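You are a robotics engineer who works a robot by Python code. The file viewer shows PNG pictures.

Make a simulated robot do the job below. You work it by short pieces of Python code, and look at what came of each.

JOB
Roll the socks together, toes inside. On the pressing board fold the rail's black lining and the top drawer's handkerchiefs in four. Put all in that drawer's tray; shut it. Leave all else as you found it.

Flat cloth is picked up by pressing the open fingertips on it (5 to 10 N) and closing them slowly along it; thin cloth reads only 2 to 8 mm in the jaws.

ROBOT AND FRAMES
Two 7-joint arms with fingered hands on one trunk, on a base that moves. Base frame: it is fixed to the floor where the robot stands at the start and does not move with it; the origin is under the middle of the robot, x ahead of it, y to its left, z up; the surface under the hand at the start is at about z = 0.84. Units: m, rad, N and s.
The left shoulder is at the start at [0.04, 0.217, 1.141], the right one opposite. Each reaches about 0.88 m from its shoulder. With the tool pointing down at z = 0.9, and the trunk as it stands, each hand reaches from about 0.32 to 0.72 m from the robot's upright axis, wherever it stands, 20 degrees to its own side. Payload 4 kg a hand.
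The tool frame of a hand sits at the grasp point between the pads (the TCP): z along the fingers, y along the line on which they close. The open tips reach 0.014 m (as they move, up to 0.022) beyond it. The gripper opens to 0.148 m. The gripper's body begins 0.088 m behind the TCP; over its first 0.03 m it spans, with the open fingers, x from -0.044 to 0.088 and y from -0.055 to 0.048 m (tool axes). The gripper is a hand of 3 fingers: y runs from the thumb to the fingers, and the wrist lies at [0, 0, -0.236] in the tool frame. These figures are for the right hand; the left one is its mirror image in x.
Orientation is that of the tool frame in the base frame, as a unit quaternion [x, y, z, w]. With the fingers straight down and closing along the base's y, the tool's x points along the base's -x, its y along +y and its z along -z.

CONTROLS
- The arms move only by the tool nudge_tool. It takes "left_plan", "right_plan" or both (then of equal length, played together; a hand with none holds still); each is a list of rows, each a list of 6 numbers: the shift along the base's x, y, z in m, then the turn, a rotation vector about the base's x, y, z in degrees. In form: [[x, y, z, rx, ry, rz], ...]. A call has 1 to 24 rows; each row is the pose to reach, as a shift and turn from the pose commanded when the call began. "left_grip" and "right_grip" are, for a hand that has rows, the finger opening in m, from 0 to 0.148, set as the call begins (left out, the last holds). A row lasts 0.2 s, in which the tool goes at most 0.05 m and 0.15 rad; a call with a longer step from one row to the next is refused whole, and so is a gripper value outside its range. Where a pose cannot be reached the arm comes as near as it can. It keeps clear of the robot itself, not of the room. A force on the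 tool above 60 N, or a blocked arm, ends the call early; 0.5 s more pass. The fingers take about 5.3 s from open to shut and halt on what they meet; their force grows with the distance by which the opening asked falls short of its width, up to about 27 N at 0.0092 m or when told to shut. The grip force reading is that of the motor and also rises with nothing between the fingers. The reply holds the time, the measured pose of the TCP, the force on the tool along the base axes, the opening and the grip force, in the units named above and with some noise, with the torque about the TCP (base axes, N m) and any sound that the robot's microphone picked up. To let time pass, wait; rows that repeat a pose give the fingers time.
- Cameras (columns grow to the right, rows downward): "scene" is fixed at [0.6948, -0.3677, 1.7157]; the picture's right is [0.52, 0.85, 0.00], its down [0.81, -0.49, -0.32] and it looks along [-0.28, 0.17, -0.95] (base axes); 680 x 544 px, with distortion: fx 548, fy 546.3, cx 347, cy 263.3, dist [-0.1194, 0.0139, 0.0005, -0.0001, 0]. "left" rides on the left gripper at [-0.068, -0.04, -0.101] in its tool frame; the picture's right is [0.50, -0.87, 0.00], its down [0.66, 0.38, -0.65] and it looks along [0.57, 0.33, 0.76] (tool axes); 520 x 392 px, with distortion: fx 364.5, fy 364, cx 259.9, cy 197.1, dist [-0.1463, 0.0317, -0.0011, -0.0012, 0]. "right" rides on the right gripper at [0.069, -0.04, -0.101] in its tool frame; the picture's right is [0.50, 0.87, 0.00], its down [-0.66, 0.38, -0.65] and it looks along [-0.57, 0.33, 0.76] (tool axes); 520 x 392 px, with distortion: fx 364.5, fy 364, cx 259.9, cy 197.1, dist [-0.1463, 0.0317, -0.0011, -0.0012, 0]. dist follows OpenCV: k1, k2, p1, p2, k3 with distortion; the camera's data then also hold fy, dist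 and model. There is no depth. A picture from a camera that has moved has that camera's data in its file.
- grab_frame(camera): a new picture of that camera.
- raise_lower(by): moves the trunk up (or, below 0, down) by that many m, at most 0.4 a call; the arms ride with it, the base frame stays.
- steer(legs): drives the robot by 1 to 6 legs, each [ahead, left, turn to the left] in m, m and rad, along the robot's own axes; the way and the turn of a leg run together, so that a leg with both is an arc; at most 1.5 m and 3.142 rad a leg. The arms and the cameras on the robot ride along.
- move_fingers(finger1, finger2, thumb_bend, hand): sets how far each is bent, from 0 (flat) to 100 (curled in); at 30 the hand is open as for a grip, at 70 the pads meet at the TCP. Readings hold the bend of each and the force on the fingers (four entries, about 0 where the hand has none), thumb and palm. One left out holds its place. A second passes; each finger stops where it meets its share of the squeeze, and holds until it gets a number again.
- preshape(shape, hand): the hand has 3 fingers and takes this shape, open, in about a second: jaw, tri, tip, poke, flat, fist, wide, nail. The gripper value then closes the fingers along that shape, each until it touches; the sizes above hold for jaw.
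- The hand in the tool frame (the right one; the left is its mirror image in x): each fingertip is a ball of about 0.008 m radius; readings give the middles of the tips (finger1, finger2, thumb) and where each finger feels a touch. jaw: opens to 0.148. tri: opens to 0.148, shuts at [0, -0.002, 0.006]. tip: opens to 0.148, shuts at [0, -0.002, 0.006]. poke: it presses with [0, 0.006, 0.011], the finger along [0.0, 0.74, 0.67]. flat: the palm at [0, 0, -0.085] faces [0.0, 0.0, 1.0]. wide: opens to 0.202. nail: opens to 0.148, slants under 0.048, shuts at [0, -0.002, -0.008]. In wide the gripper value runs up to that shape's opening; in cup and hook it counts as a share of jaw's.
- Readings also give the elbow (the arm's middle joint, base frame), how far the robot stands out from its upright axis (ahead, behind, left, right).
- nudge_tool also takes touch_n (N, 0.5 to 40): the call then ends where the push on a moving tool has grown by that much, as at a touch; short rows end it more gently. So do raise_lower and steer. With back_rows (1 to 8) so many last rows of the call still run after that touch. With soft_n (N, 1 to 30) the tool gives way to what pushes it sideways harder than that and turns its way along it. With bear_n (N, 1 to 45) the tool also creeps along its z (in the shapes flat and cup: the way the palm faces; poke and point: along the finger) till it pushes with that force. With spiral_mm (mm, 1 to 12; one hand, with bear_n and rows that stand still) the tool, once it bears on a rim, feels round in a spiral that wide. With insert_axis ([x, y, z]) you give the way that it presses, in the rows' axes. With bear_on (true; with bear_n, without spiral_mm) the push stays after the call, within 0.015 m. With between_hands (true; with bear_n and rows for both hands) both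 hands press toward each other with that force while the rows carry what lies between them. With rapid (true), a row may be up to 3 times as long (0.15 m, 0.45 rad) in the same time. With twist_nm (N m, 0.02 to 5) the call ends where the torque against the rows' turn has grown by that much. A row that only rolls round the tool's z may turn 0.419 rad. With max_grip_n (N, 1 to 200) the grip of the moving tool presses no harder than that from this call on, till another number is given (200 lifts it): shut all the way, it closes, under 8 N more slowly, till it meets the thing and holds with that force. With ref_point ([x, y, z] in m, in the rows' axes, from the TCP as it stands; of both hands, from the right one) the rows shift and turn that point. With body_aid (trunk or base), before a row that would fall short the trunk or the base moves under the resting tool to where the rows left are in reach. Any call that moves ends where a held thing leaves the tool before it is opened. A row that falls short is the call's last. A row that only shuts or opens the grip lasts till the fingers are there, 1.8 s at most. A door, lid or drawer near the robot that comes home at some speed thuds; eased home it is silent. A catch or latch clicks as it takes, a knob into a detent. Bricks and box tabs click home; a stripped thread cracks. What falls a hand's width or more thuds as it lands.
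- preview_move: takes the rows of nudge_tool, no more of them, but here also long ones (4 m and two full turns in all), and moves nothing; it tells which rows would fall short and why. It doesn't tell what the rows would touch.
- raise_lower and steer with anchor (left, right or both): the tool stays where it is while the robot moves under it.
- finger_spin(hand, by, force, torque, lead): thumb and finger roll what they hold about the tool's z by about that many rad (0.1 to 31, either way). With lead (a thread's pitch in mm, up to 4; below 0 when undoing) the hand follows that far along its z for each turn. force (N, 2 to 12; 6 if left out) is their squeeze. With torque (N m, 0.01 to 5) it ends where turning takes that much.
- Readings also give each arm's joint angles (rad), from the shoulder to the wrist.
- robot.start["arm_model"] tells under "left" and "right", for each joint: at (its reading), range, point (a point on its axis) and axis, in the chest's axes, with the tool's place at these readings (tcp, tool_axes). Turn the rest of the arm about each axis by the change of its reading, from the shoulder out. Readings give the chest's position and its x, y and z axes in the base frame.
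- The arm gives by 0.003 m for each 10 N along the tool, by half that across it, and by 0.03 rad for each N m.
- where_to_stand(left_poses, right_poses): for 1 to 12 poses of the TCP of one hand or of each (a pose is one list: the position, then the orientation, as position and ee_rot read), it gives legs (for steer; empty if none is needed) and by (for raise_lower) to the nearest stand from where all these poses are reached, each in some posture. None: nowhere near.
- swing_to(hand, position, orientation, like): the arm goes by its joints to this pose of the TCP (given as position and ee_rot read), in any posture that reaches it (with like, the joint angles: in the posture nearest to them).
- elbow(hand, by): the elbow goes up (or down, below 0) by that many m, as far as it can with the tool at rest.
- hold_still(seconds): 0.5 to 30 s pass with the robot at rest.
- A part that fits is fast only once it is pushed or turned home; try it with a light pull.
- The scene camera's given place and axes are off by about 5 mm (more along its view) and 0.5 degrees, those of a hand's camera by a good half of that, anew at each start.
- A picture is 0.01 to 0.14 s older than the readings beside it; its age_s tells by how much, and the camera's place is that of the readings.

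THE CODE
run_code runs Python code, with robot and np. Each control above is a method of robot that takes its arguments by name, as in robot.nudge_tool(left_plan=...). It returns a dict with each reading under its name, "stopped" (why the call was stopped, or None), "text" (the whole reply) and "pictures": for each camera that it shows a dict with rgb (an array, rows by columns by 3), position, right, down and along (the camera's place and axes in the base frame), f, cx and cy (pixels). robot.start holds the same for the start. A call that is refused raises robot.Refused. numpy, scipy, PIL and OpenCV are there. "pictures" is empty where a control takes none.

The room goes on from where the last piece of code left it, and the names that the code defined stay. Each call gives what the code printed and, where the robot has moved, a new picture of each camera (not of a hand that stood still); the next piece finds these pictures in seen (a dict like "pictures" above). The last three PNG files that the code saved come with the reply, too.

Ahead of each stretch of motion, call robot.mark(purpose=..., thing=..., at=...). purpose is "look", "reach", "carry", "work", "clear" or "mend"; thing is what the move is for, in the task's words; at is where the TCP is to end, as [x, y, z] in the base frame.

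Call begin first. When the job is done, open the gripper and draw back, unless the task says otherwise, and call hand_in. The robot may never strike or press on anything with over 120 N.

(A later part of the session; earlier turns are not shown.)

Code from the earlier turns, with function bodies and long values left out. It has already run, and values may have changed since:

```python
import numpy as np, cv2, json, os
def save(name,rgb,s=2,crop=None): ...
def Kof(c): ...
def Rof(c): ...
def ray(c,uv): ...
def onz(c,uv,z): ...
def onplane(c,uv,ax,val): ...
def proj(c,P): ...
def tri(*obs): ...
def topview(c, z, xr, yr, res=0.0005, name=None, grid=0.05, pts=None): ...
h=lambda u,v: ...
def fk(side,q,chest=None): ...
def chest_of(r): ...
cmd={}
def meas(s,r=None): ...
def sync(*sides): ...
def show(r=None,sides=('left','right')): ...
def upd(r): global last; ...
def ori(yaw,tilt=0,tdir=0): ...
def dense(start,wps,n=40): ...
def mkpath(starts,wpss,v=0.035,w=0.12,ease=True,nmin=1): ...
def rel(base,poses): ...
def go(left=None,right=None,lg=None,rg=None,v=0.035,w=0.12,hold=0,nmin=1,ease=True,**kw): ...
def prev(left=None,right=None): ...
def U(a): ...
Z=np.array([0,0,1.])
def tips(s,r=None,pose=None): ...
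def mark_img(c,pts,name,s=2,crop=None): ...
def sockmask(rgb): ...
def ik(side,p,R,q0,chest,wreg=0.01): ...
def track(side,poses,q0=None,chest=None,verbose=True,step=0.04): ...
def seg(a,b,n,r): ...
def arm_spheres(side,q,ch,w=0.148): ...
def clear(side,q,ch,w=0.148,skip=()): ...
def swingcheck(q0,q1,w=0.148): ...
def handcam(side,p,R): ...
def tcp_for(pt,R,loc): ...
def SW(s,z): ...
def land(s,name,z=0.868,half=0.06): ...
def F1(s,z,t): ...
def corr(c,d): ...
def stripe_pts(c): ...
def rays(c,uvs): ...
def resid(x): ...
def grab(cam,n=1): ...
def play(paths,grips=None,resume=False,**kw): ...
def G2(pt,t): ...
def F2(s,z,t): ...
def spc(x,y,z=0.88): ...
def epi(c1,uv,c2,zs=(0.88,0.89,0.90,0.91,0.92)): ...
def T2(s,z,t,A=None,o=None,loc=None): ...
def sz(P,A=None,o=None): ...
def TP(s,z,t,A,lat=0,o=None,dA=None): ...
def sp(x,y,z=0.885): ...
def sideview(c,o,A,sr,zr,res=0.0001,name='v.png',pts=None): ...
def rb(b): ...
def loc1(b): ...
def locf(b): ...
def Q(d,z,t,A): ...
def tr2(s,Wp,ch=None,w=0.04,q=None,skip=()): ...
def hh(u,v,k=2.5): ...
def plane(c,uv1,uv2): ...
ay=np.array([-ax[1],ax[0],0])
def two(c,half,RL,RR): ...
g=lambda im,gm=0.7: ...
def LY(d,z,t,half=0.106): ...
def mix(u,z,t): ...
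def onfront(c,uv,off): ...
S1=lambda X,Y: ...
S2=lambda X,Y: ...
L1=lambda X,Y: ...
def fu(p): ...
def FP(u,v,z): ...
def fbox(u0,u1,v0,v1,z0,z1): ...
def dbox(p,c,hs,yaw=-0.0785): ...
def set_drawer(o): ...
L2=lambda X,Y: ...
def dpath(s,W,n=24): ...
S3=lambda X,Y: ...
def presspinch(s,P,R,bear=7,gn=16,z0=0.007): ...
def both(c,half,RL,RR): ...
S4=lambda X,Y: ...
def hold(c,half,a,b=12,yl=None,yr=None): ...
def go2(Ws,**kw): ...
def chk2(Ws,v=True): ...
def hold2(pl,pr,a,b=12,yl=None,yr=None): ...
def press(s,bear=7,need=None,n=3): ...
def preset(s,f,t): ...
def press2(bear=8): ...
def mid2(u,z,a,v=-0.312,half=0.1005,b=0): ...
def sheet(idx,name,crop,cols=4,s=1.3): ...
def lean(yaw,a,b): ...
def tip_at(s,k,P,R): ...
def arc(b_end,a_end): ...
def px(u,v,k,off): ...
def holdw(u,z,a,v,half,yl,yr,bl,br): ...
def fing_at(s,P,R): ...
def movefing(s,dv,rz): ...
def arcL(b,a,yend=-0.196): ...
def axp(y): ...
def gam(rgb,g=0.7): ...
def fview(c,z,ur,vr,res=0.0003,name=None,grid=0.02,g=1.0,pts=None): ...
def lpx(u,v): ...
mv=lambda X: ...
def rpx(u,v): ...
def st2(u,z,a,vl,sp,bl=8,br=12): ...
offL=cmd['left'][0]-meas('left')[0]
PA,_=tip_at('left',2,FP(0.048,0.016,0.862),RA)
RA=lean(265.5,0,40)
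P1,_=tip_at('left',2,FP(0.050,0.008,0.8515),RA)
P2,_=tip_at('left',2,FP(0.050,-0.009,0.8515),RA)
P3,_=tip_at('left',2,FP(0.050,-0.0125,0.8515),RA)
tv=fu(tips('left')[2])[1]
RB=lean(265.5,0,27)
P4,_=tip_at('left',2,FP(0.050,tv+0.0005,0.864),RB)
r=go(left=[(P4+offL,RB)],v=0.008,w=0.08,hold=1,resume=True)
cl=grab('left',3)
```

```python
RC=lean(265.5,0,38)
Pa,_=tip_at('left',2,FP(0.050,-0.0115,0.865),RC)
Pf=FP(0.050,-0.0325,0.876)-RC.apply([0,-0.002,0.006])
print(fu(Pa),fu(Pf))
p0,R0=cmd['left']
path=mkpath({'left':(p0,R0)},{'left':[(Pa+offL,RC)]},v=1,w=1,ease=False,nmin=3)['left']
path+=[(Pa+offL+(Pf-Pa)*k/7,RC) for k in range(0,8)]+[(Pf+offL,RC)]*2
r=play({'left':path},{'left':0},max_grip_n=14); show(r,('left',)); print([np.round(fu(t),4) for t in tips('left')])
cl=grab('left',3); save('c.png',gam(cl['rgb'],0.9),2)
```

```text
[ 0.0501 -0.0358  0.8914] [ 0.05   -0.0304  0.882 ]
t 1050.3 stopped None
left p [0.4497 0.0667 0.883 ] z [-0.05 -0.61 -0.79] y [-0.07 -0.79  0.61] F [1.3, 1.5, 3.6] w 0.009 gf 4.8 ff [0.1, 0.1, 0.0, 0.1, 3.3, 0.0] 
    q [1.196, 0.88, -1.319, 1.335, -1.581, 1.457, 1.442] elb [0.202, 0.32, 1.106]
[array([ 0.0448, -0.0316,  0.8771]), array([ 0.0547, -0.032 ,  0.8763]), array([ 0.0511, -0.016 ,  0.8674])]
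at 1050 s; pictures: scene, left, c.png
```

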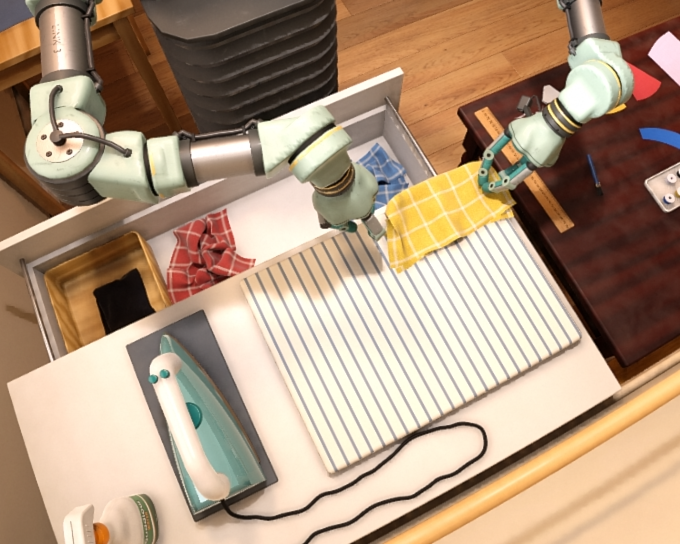

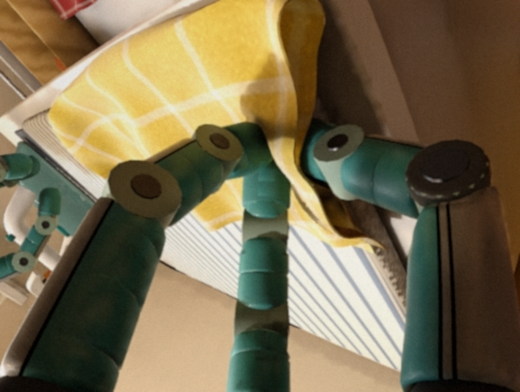

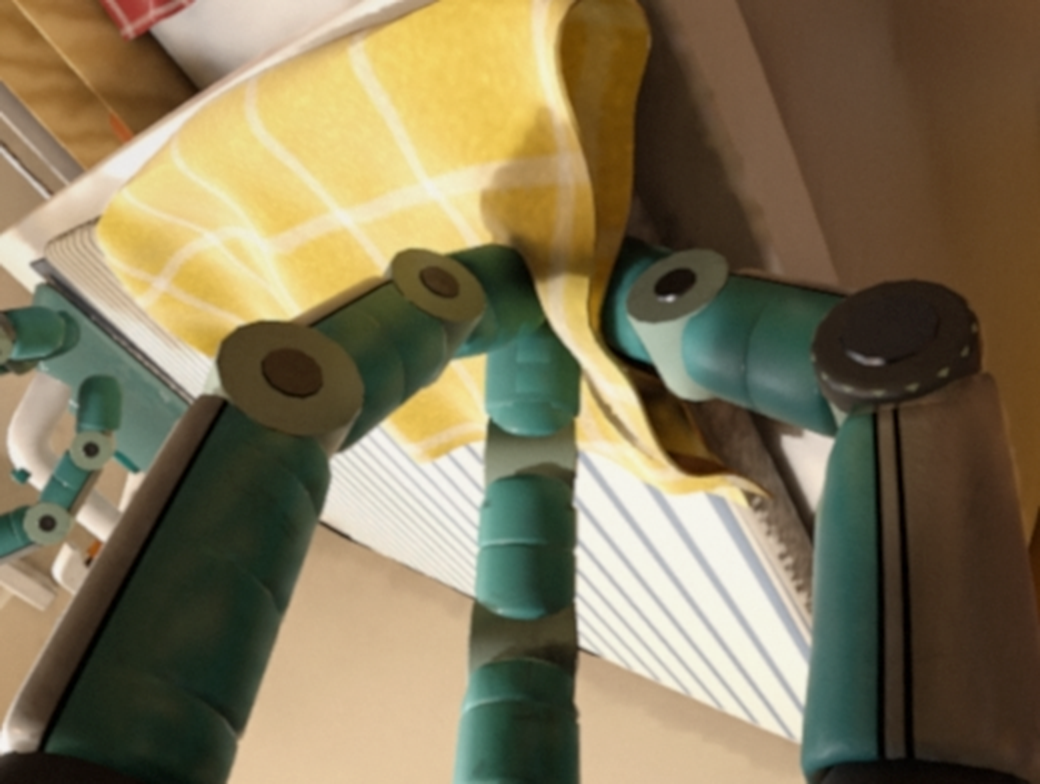

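```python
p,R=cmd['left']
r=go(left=[(p+Z*0.0035-ay*0.003,R)],nmin=2,hold=6,max_grip_n=14); show(r,('left',)); print([np.round(fu(t),4) for t in tips('left')])
cl=grab('left',3); save('c.png',gam(cl['rgb'],0.9),2)
```

```text
t 1052.0 stopped None
left p [0.4495 0.0648 0.8856] z [-0.05 -0.61 -0.79] y [-0.06 -0.79  0.61] F [2.4, 5.0, 2.1] w 0.0097 gf 5.2 ff [0.1, 0.0, 0.1, 0.1, 4.9, 0.0] 
    q [1.201, 0.88, -1.319, 1.347, -1.587, 1.457, 1.457] elb [0.203, 0.32, 1.108]
[array([ 0.0447, -0.0335,  0.8797]), array([ 0.0546, -0.0339,  0.8789]), array([ 0.0497, -0.0174,  0.8677])]
at 1052 s; pictures: scene, c.png
```

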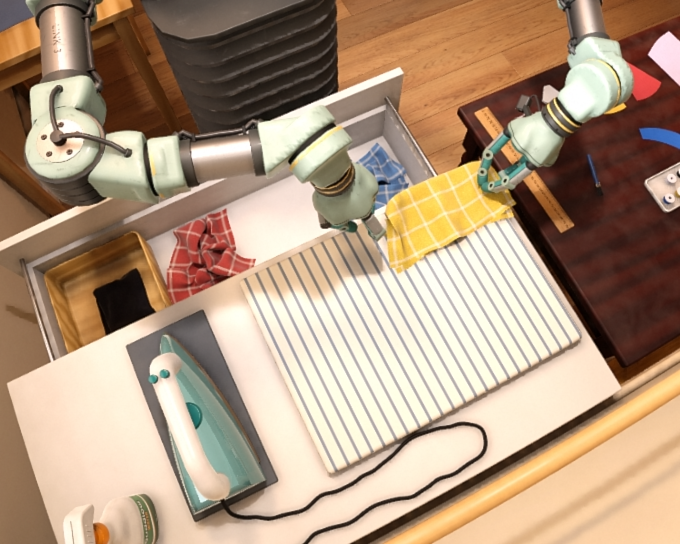

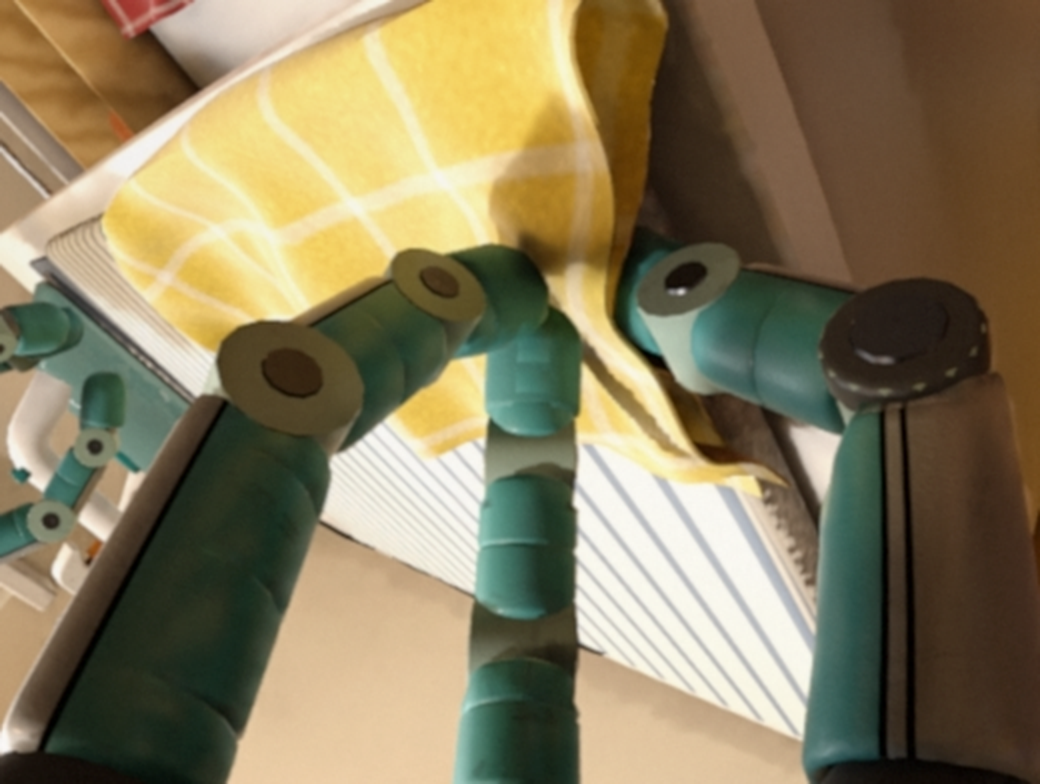

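```python
p,R=cmd['left']
r=go(left=[(p+Z*0.003+ay*0.002,R)],nmin=2,hold=5,max_grip_n=14); show(r,('left',)); print([np.round(fu(t),4) for t in tips('left')])
cl=grab('left',3); save('c.png',gam(cl['rgb'],0.9),2)
```

```text
t 1054.1 stopped None
left p [0.4493 0.0654 0.8884] z [-0.05 -0.61 -0.79] y [-0.06 -0.79  0.62] F [0.5, 0.0, 1.7] w 0.0079 gf 14.2 ff [0.1, 0.0, 0.0, 0.0, 0.0, 0.0] 
    q [1.203, 0.883, -1.318, 1.346, -1.581, 1.463, 1.45] elb [0.202, 0.321, 1.108]
[array([ 0.0446, -0.0326,  0.8813]), array([ 0.0542, -0.0332,  0.8816]), array([ 0.0492, -0.0178,  0.8754])]
at 1054 s; pictures: scene, c.png
```

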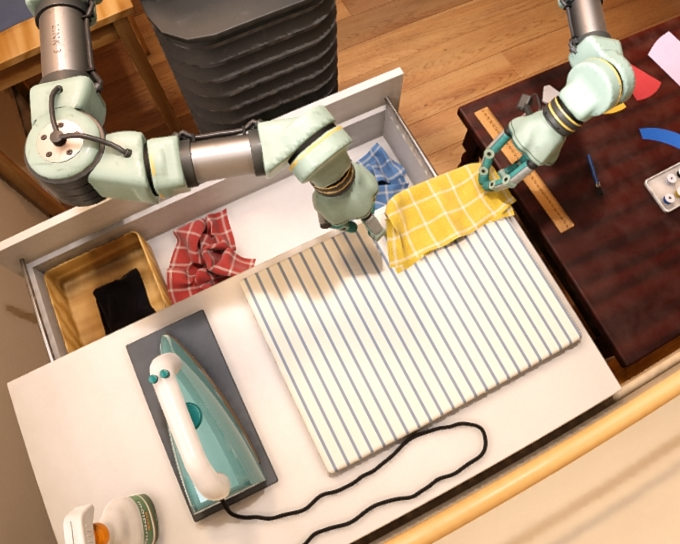

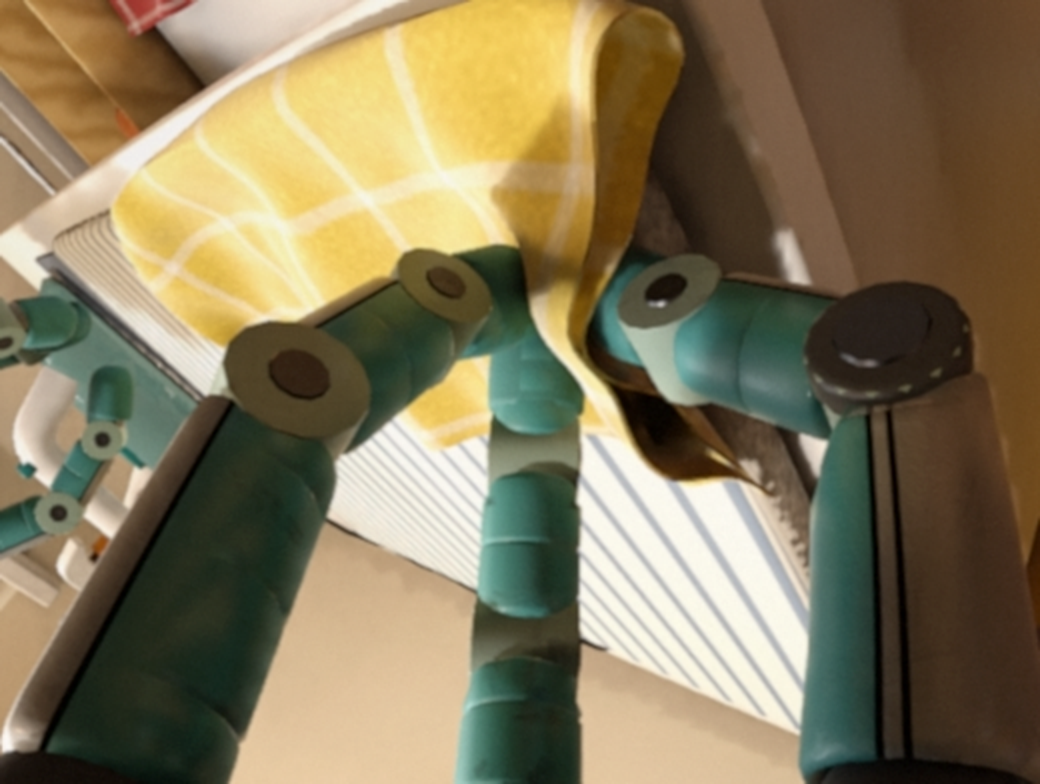

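```python
def flipL(u,pts): return [(FP(u,v,z)+offL,lean(265.5,a,b)) for v,z,a,b in pts]
WL=flipL(0.050,[(-0.038,0.910,0,30),(-0.062,0.938,0,20),(-0.10,0.954,0,8),(-0.145,0.951,2,-5),(-0.185,0.931,4,-16),(-0.212,0.906,5,-23)])
pr,Rr=cmd['right']
WR=[(FP(0.02,-0.29,0.93),lean(-305,10,-14)),(FP(0.0,-0.33,0.94),lean(-325,14,-14)),(FP(-0.02,-0.37,0.945),lean(-345,18,-12)),(FP(-0.03,-0.41,0.95),lean(-360,22,-10)),(FP(-0.04,-0.44,0.95),lean(-364.5,25,-10)),(FP(-0.04,-0.46,0.95),lean(-364.5,27,-10))]
ok='every row' in prev(left=WL+flipL(0.05,[(-0.229,0.888,5,-28),(-0.275,0.895,5,-24)]),right=WR+WR[-1:]*2)['text']; tr2('left',WL,w=0,skip=('board',)); tr2('right',WR,w=0.024,skip=('board',))
if ok:
    robot.mark(purpose='work',thing='yellow handkerchief',at=list(FP(0.05,-0.229,0.888)))
    r=go(left=WL,right=WR,v=0.022,w=0.11,resume=True); show(r)
    cl=grab('left',3); save('c.png',gam(cl['rgb'],0.9),2)
    c=grab('scene',3); fview(c,0.865,(-0.04,0.18),(-0.30,0.03),res=0.00035,name='a.png')
```

```text
every row is in reach
left fingertips at the last pose, as now bent (base frame): [[0.426, -0.172, 0.89], [0.436, -0.173, 0.89], [0.432, -0.16, 0.9]]
right fingertips at the last pose, as now bent (base frame): [[0.339, -0.338, 0.952], [0.337, -0.374, 0.946], [0.312, -0.353, 0.936]]
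[0.45 0.06 0.92] err 0.000 0.0 q [ 1.32  0.86 -1.38  1.43 -1.72  1.52  1.61] elb [0.22 0.32 1.13] wr [0.46 0.17 1.12]
       [('top', 0.058), ('dleft', 0.144), ('side', 0.184)]
[0.45 0.03 0.95] err 0.000 0.0 q [ 1.46  0.78 -1.46  1.52 -1.88  1.63  1.79] elb [0.24 0.29 1.16] wr [0.45 0.11 1.17]
       [('top', 0.087), ('dleft', 0.172), ('side', 0.229)]
[ 0.44 -0.01  0.96] err 0.000 0.0 q [ 1.58  0.63 -1.58  1.55 -2.02  1.76  1.94] elb [0.27 0.24 1.19] wr [0.45 0.03 1.19]
       [('top', 0.104), ('dleft', 0.193), ('rail', 0.264)]
[ 0.44 -0.05  0.96] err 0.000 0.0 q [ 1.65  0.42 -1.7   1.53 -2.16  1.87  2.08] elb [0.3  0.17 1.22] wr [ 0.43 -0.07  1.19]
       [('top', 0.102), ('dleft', 0.204), ('rail', 0.273)]
[ 0.44 -0.09  0.94] err 0.000 0.0 q [ 1.67  0.21 -1.82  1.43 -2.25  1.95  2.15] elb [0.31 0.1  1.22] wr [ 0.42 -0.15  1.16]
       [('top', 0.081), ('dleft', 0.206), ('rail', 0.289)]
[ 0.44 -0.12  0.91] err 0.000 0.0 q [ 1.64  0.05 -1.91  1.3  -2.29  1.99  2.16] elb [0.31 0.04 1.21] wr [ 0.41 -0.21  1.13]
       [('top', 0.056), ('dleft', 0.205), ('iron', 0.248)]
[ 0.4  -0.19  0.93] err 0.000 0.0 q [ 1.54  0.42 -1.65  1.77  1.81 -1.43  0.75] elb [ 0.24 -0.5   1.18] wr [ 0.35 -0.24  1.16]
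       [('top', 0.068), ('handle', 0.207), ('iron', 0.223)]
[ 0.38 -0.23  0.94] err 0.000 0.0 q [ 1.58  0.55 -1.68  1.96  1.72 -1.41  1.18] elb [ 0.22 -0.54  1.19] wr [ 0.32 -0.28  1.16]
       [('top', 0.079), ('iron', 0.203), ('handle', 0.224)]
[ 0.35 -0.27  0.94] err 0.000 0.0 q [ 1.6   0.66 -1.72  2.13  1.63 -1.44  1.62] elb [ 0.2  -0.58  1.2 ] wr [ 0.28 -0.31  1.16]
       [('top', 0.089), ('iron', 0.16), ('handle', 0.211)]
[ 0.34 -0.31  0.95] err 0.000 0.0 q [ 1.62  0.77 -1.73  2.25  1.56 -1.48  1.92] elb [ 0.17 -0.61  1.2 ] wr [ 0.25 -0.34  1.17]
       [('top', 0.097), ('iron', 0.129), ('handle', 0.184)]
[ 0.33 -0.34  0.95] err 0.000 0.0 q [ 1.6   0.87 -1.73  2.33  1.48 -1.48  1.99] elb [ 0.14 -0.63  1.2 ] wr [ 0.23 -0.37  1.16]
       [('top', 0.1), ('iron', 0.114), ('handle', 0.171)]
[ 0.33 -0.36  0.95] err 0.000 0.0 q [ 1.58  0.94 -1.73  2.36  1.43 -1.46  1.94] elb [ 0.12 -0.65  1.19] wr [ 0.22 -0.39  1.16]
       [('top', 0.1), ('iron', 0.103), ('handle', 0.16)]
t 1058.6 stopped None
left p [ 0.4351 -0.1157  0.9058] z [ 0.11  0.38 -0.92] y [-0.06 -0.92 -0.39] F [0.4, -0.1, 1.6] w 0.0079 gf 13.9 ff [0.0, 0.0, 0.0, 0.1, 0.0, 0.0] 
    q [1.628, 0.073, -1.901, 1.339, -2.299, 1.979, 2.183] elb [0.307, 0.0471, 1.2039]
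right p [ 0.3265 -0.3559  0.95  ] z [ 0.47  0.14 -0.87] y [ 0.88 -0.11  0.45] F [0.9, -1.1, 2.9] w 0.0241 gf 0.1 ff [0.1, 0.0, 0.0, 0.1, 0.1, 0.0] 
    q [1.606, 0.935, -1.756, 2.372, 1.415, -1.459, 1.974] elb [0.125, -0.6489, 1.196]
at 1059 s; pictures: scene, right, left, c.png, a.png
```

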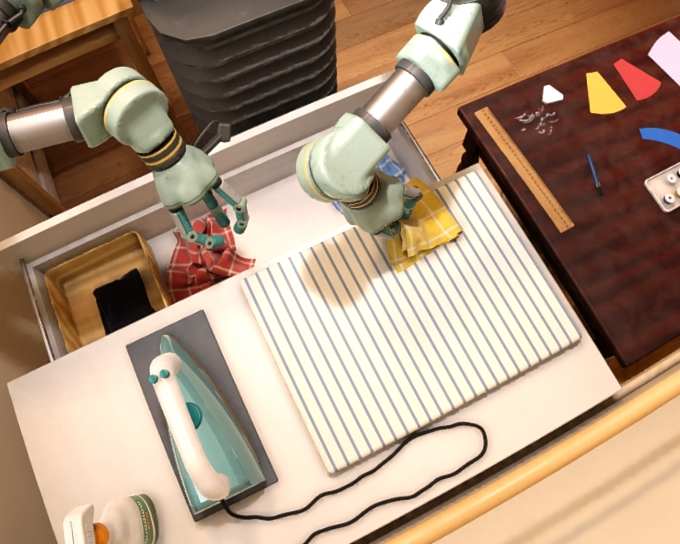

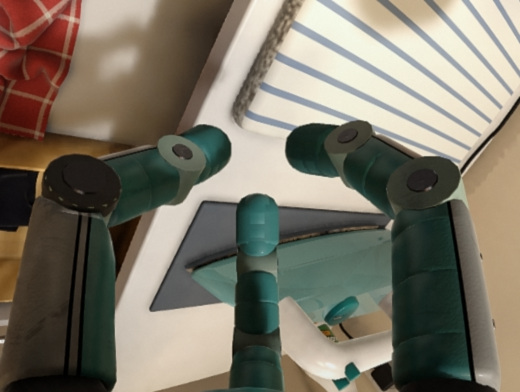

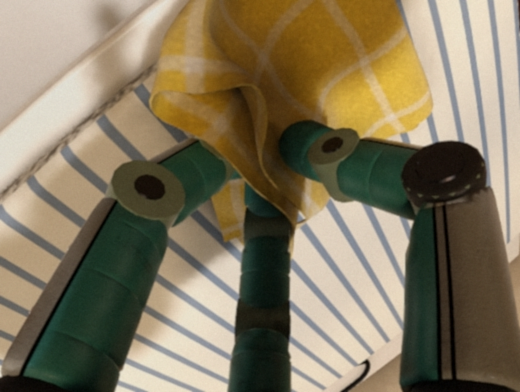

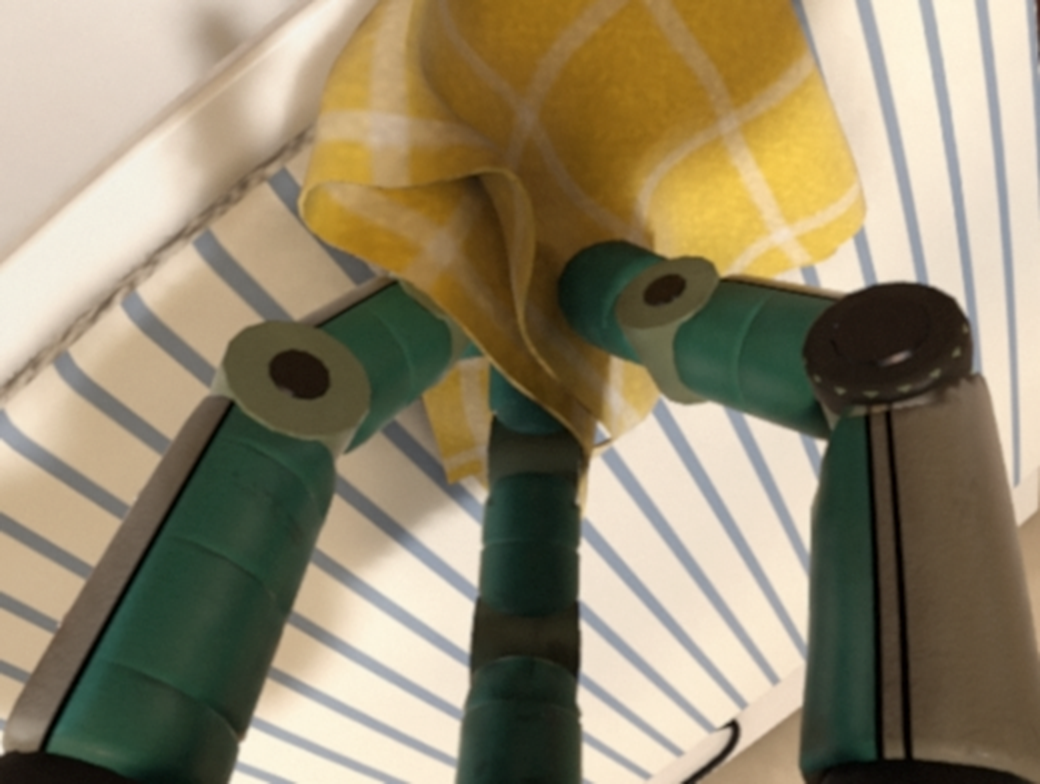

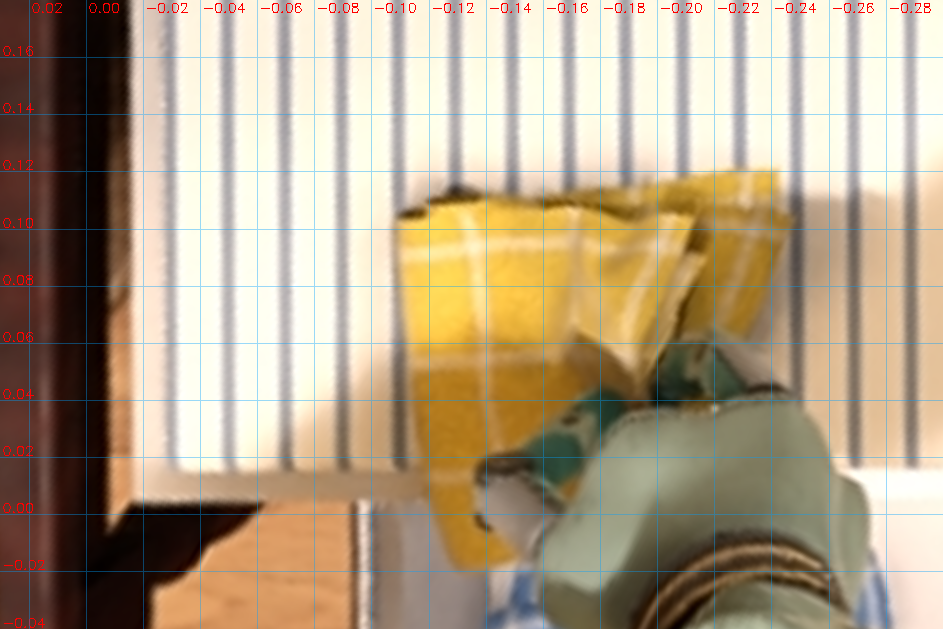

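```python
WL=flipL(0.054,[(-0.228,0.895,5,-27),(-0.235,0.888,5,-30)])
r=go(left=WL,v=0.012,w=0.08,resume=True); show(r,('left',))
c=grab('scene',3); fview(c,0.868,(-0.04,0.18),(-0.30,0.03),res=0.00035,name='a.png')
cl=grab('left',3); save('c.png',gam(cl['rgb'],0.9),2)
```

```text
t 1059.9 stopped None
left p [ 0.4374 -0.1385  0.8886] z [ 0.12  0.49 -0.86] y [-0.05 -0.86 -0.5 ] F [0.8, -0.3, 1.3] w 0.0079 gf 14.4 ff [0.0, 0.0, 0.0, 0.0, 0.0, 0.0] 
    q [1.599, -0.093, -1.997, 1.136, -2.306, 2.033, 2.115] elb [0.297, -0.012, 1.191]
at 1060 s; pictures: scene, left, a.png, c.png
```

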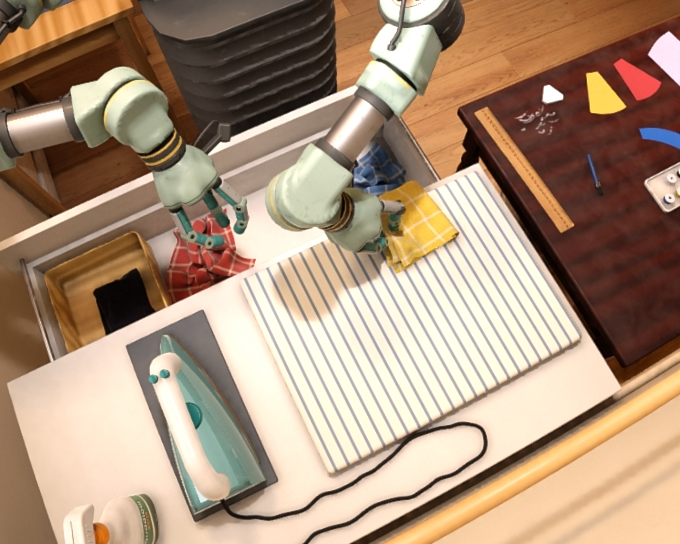

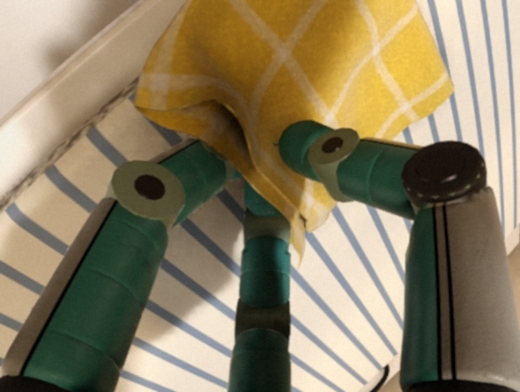

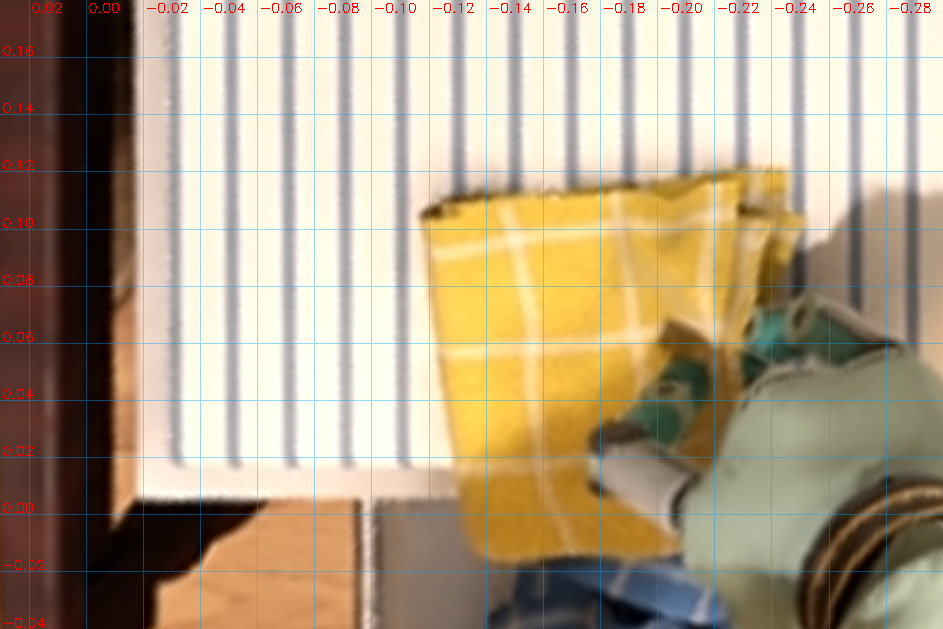

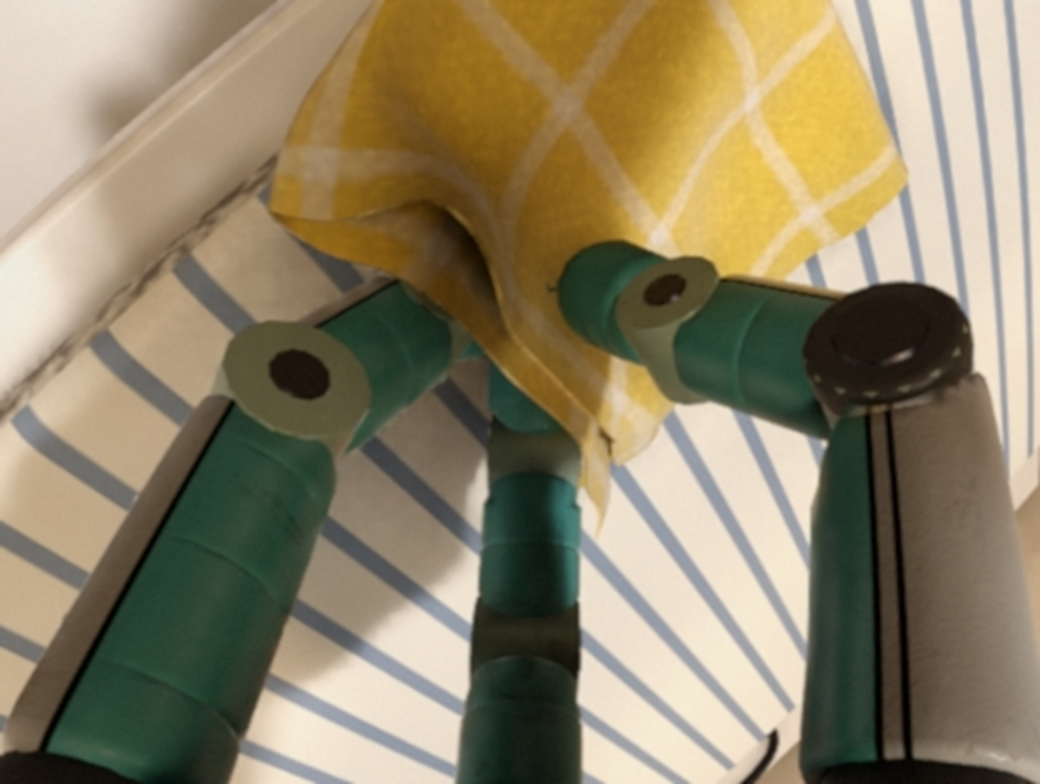

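```python
robot.mark(purpose='clear',thing='yellow handkerchief',at=[0.36,0.03,0.97])
r=go(left=[cmd['left']],lg=0.026,hold=3,resume=True)
cl=grab('left',2); save('c.png',gam(cl['rgb'],0.9),2)
WL=flipL(0.054,[(-0.255,0.892,5,-29),(-0.272,0.91,5,-24),(-0.262,0.95,5,-12)])+[(np.array([0.40,-0.06,0.975]),lean(255,5,0)),(np.array([0.37,0.03,0.97]),lean(245,3,10))]
prev(left=WL)
r=go(left=WL,v=0.025,w=0.12,resume=True); show(r,('left',))
c=grab('scene',4); fview(c,0.868,(-0.04,0.18),(-0.30,0.03),res=0.00035,name='a.png')
cl=grab('left',3); save('b.png',gam(cl['rgb'],0.9),2)
```

```text
every row is in reach
left fingertips at the last pose, as now bent (base frame): [[0.348, 0.029, 0.956], [0.383, 0.014, 0.96], [0.379, 0.05, 0.954]]
t 1064.7 stopped None
left p [0.37   0.0325 0.9631] z [ 0.03 -0.18 -0.98] y [-0.43 -0.89  0.15] F [0.8, -0.7, 1.2] w 0.0263 gf 0.0 ff [0.0, 0.0, 0.0, 0.0, 0.0, 0.1] 
    q [1.58, 0.876, -1.569, 1.957, -2.032, 1.676, 1.784] elb [0.219, 0.318, 1.195]
at 1065 s; pictures: scene, left, c.png, a.png, b.png
```

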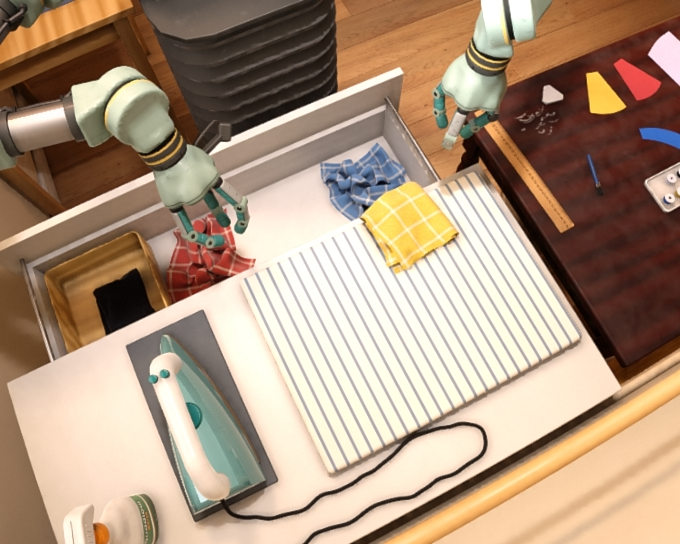

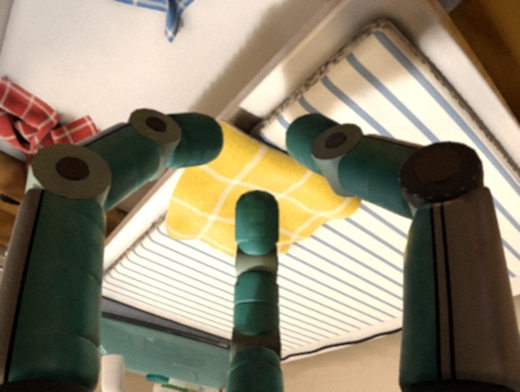

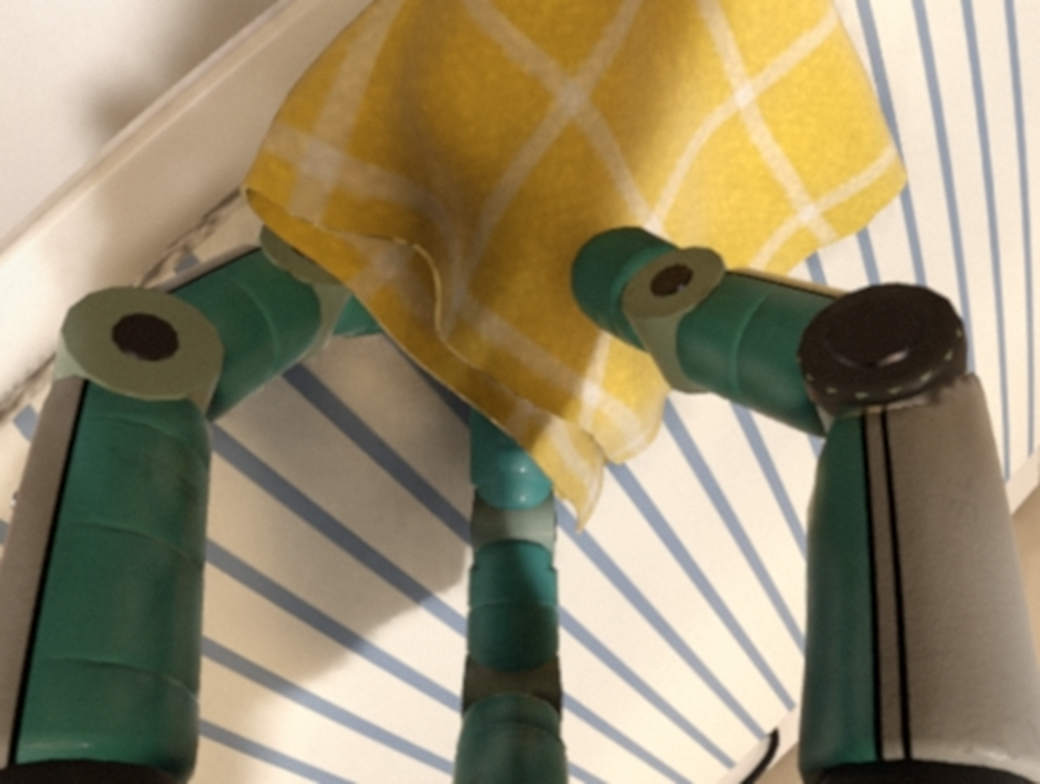

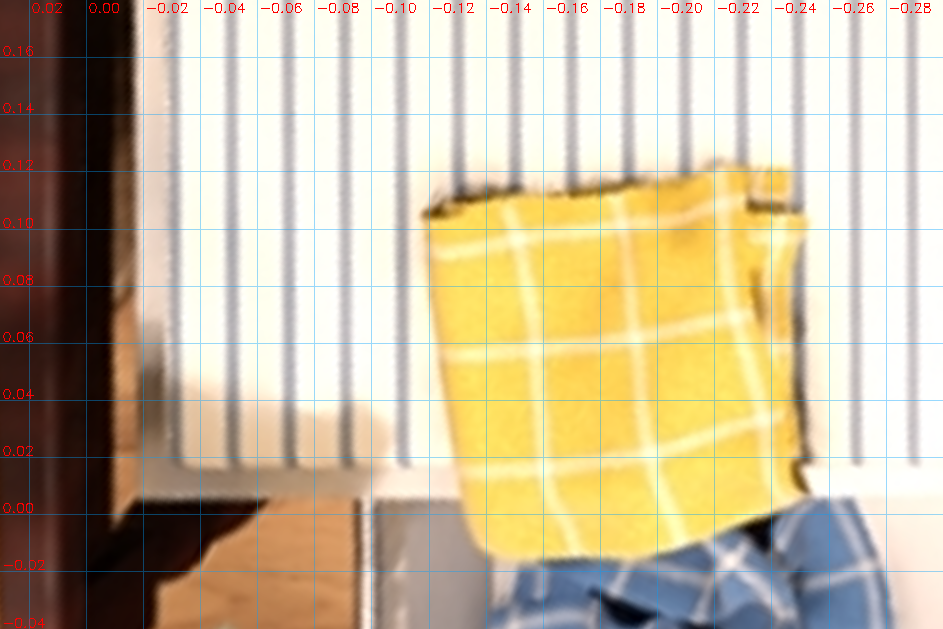

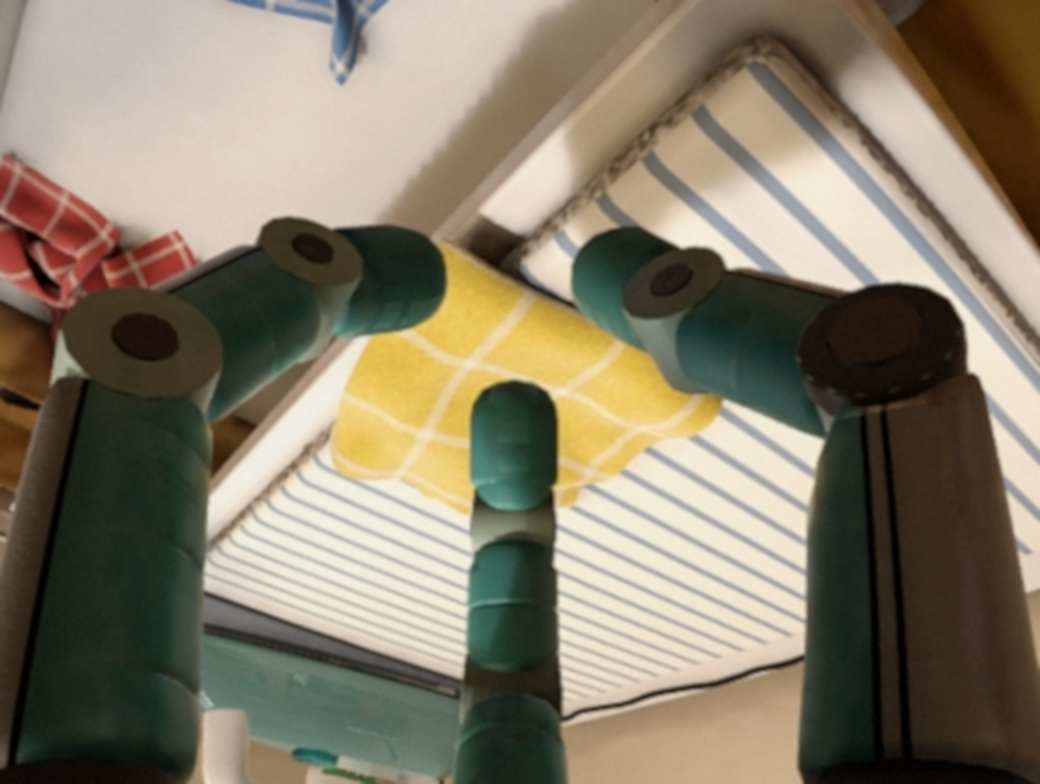

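```python
for a,b in [(45,0),(55,0),(62,0),(55,-10),(62,-10)]:
    R_=lean(-364.5,a,b); P_=FP(-0.002,-0.183,0.852)-R_.apply([0,-0.042,0.006])
    print(a,b); W=[(FP(-0.04,-0.3,0.93),lean(-364.5,40,-8)),(P_,R_)]
    r_=robot.preview_move(right_plan=rel(cmd['right'],W)); print(r_['text'][:60].replace('\n',' ')); tr2('right',W[1:],w=0.03,skip=('board','top'),q=track('right',W[:1],verbose=False))
```

```text
45 0
every row is in reach right fingertips at the last pose, as 
[ 0.41 -0.08  0.89] err 0.000 0.0 q [ 1.42 -0.04 -1.88  1.76  1.23 -1.91  2.57] elb [ 0.27 -0.34  1.13] wr [ 0.24 -0.07  1.05]
       [('dleft', 0.156), ('panel', 0.182), ('iron', 0.199)]
55 0
every row is in reach right fingertips at the last pose, as 
[ 0.4  -0.08  0.89] err 0.000 0.0 q [ 1.39 -0.07 -1.96  1.81  1.14 -2.09  2.76] elb [ 0.27 -0.33  1.12] wr [ 0.21 -0.07  1.03]
       [('panel', 0.143), ('dleft', 0.148), ('iron', 0.197)]
62 0
every row is in reach right fingertips at the last pose, as 
[ 0.4  -0.08  0.89] err 0.000 0.0 q [ 1.36 -0.1  -2.01  1.83  1.09 -2.23  2.89] elb [ 0.26 -0.32  1.1 ] wr [ 0.19 -0.07  1.  ]
       [('panel', 0.115), ('dleft', 0.137), ('iron', 0.193)]
55 -10
every row is in reach right fingertips at the last pose, as 
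[ 0.4  -0.09  0.89] err 0.000 0.0 q [ 1.36  0.04 -1.93  1.91  0.91 -1.93  2.71] elb [ 0.26 -0.37  1.1 ] wr [ 0.21 -0.11  1.02]
       [('panel', 0.141), ('dleft', 0.158), ('iron', 0.17)]
62 -10
every row is in reach right fingertips at the last pose, as 
[ 0.4  -0.09  0.89] err 0.000 0.0 q [ 1.32  0.01 -1.99  1.92  0.84 -2.07  2.83] elb [ 0.26 -0.36  1.09] wr [ 0.19 -0.1   1.  ]
       [('panel', 0.113), ('dleft', 0.152), ('iron', 0.166)]
at 1065 s; pictures: scene
```

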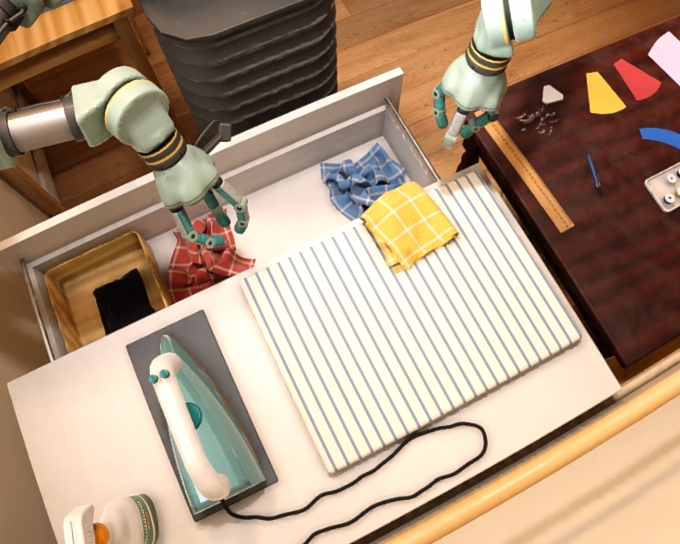

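```python
robot.mark(purpose='reach',thing='yellow handkerchief',at=list(FP(0.01,-0.18,0.88)))
preset('right',66,50)
RG=lean(-364.5,58,0)
offR=np.array([0,0.0,0.002])
P0,_=tip_at('right',2,FP(-0.040,-0.180,0.853),RG)
WR=[(FP(-0.045,-0.30,0.925),lean(-364.5,44,-5)),(P0+offR,RG)]
WL=[(np.array([0.365,0.06,0.975]),lean(242,3,14)),(np.array([0.36,0.085,0.98]),lean(238,3,18))]
prev(left=WL,right=WR)
r=go(left=WL,right=WR,v=0.03,w=0.1,hold=1); show(r,('right',)); print([np.round(fu(t),4) for t in tips('right')])
cr=grab('right',3); save('b.png',gam(cr['rgb'],0.9),2)
```

```text
right [66.0, 66.0, 50.0] [[0.0131, 0.0075, 0.0062], [-0.0131, 0.0071, 0.0053], [-0.0001, -0.0444, 0.0056]]
every row is in reach
left fingertips at the last pose, as now bent (base frame): [[0.338, 0.086, 0.966], [0.371, 0.067, 0.973], [0.371, 0.102, 0.962]]
right fingertips at the last pose, as now bent (base frame): [[0.377, -0.066, 0.899], [0.375, -0.092, 0.899], [0.349, -0.076, 0.854]]
t 1069.6 stopped None
right p [ 0.3674 -0.0774  0.8949] z [ 0.85 -0.07 -0.53] y [ 0.52 -0.04  0.85] F [0.6, -0.4, 3.2] w 0.0389 gf 0.0 ff [0.0, 0.0, 0.0, 0.0, 0.0, 0.0] 
    q [1.333, -0.11, -1.957, 1.92, 1.257, -2.4, 2.995] elb [0.258, -0.314, 1.098]
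[array([-0.0114, -0.1664,  0.898 ]), array([-0.0123, -0.1927,  0.8982]), array([-0.0392, -0.1798,  0.8542])]
at 1070 s; pictures: scene, right, left, b.png
```

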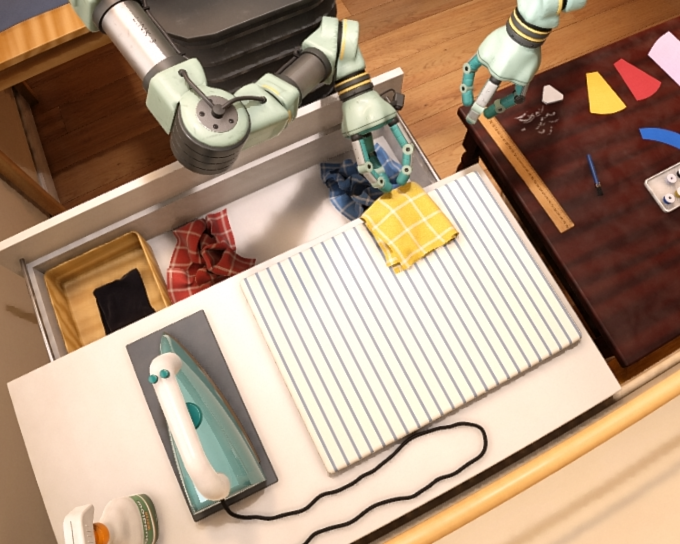

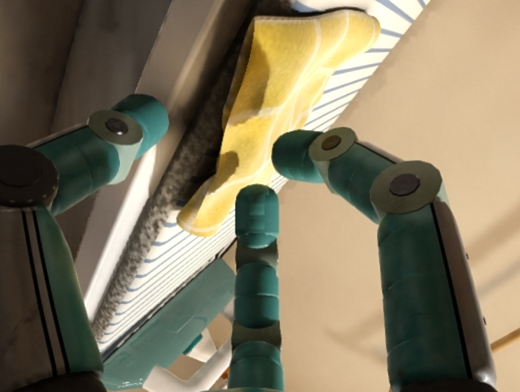

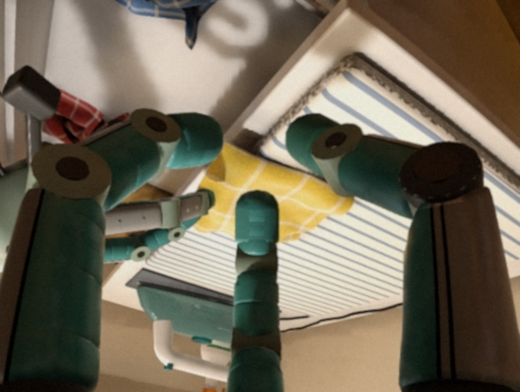

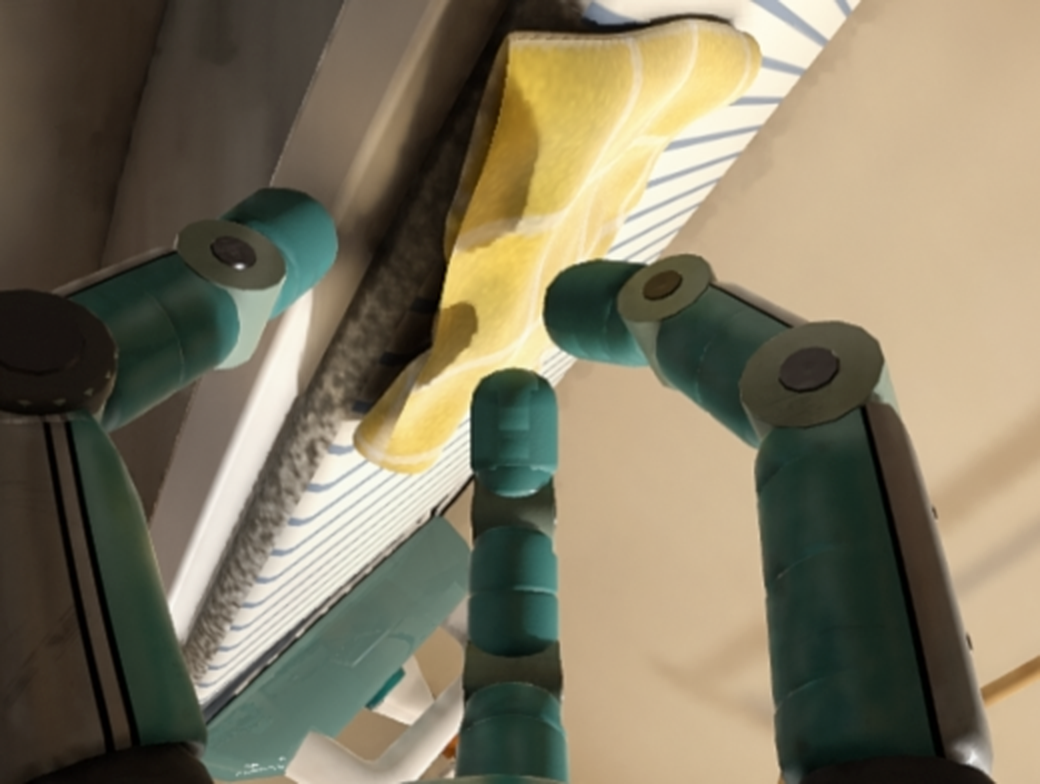

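```python
c=grab('scene',4); cl=grab('left',3)
for uv,name in [((510,38),'apex'),((455,252),'upper stripe1'),((445,228),'lower'),((412,385),'upper stripe2'),((432,345),'lower end')]:
    o,d=ray(cr,px(*uv,2,(0,0))); fo=np.array(fu(o)); fd=np.array(fu(o+d))-fo
    print(name,[np.round(fo+fd*(u0-fo[0])/fd[0],4).tolist() for u0 in (-0.012,-0.004,0.004)])
for a,b in [((-0.013,-0.137),(510,38)),((-0.015,-0.172),(455,252)),((-0.011,-0.21),(412,385))]:
    uv=proj(c,np.array([FP(a[0],a[1],0.868)]))[0]; p_,e=tri((c,tuple(uv)),(cr,px(*b,2,(0,0)))); print(np.round(fu(p_),4),e)
save('a.png',gam(cr['rgb'],0.7),5,(160,0,320,250))
```

```text
apex [[-0.012, -0.1361, 0.8586], [-0.004, -0.138, 0.8548], [0.004, -0.1399, 0.851]]
upper stripe1 [[-0.012, -0.1749, 0.8703], [-0.004, -0.1794, 0.8673], [0.004, -0.1839, 0.8642]]
lower [[-0.012, -0.1723, 0.866], [-0.004, -0.1767, 0.8627], [0.004, -0.181, 0.8594]]
upper stripe2 [[-0.012, -0.2067, 0.8774], [-0.004, -0.2133, 0.8748], [0.004, -0.22, 0.8723]]
lower end [[-0.012, -0.1951, 0.8764], [-0.004, -0.201, 0.8738], [0.004, -0.2069, 0.8712]]
[-0.016  -0.1347  0.8606] [0.0004, 0.0004]
[-0.0139 -0.1733  0.8711] [0.0004, 0.0004]
[-0.0074 -0.2115  0.8758] [0.0007, 0.0007]
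at 1070 s; pictures: a.png
```

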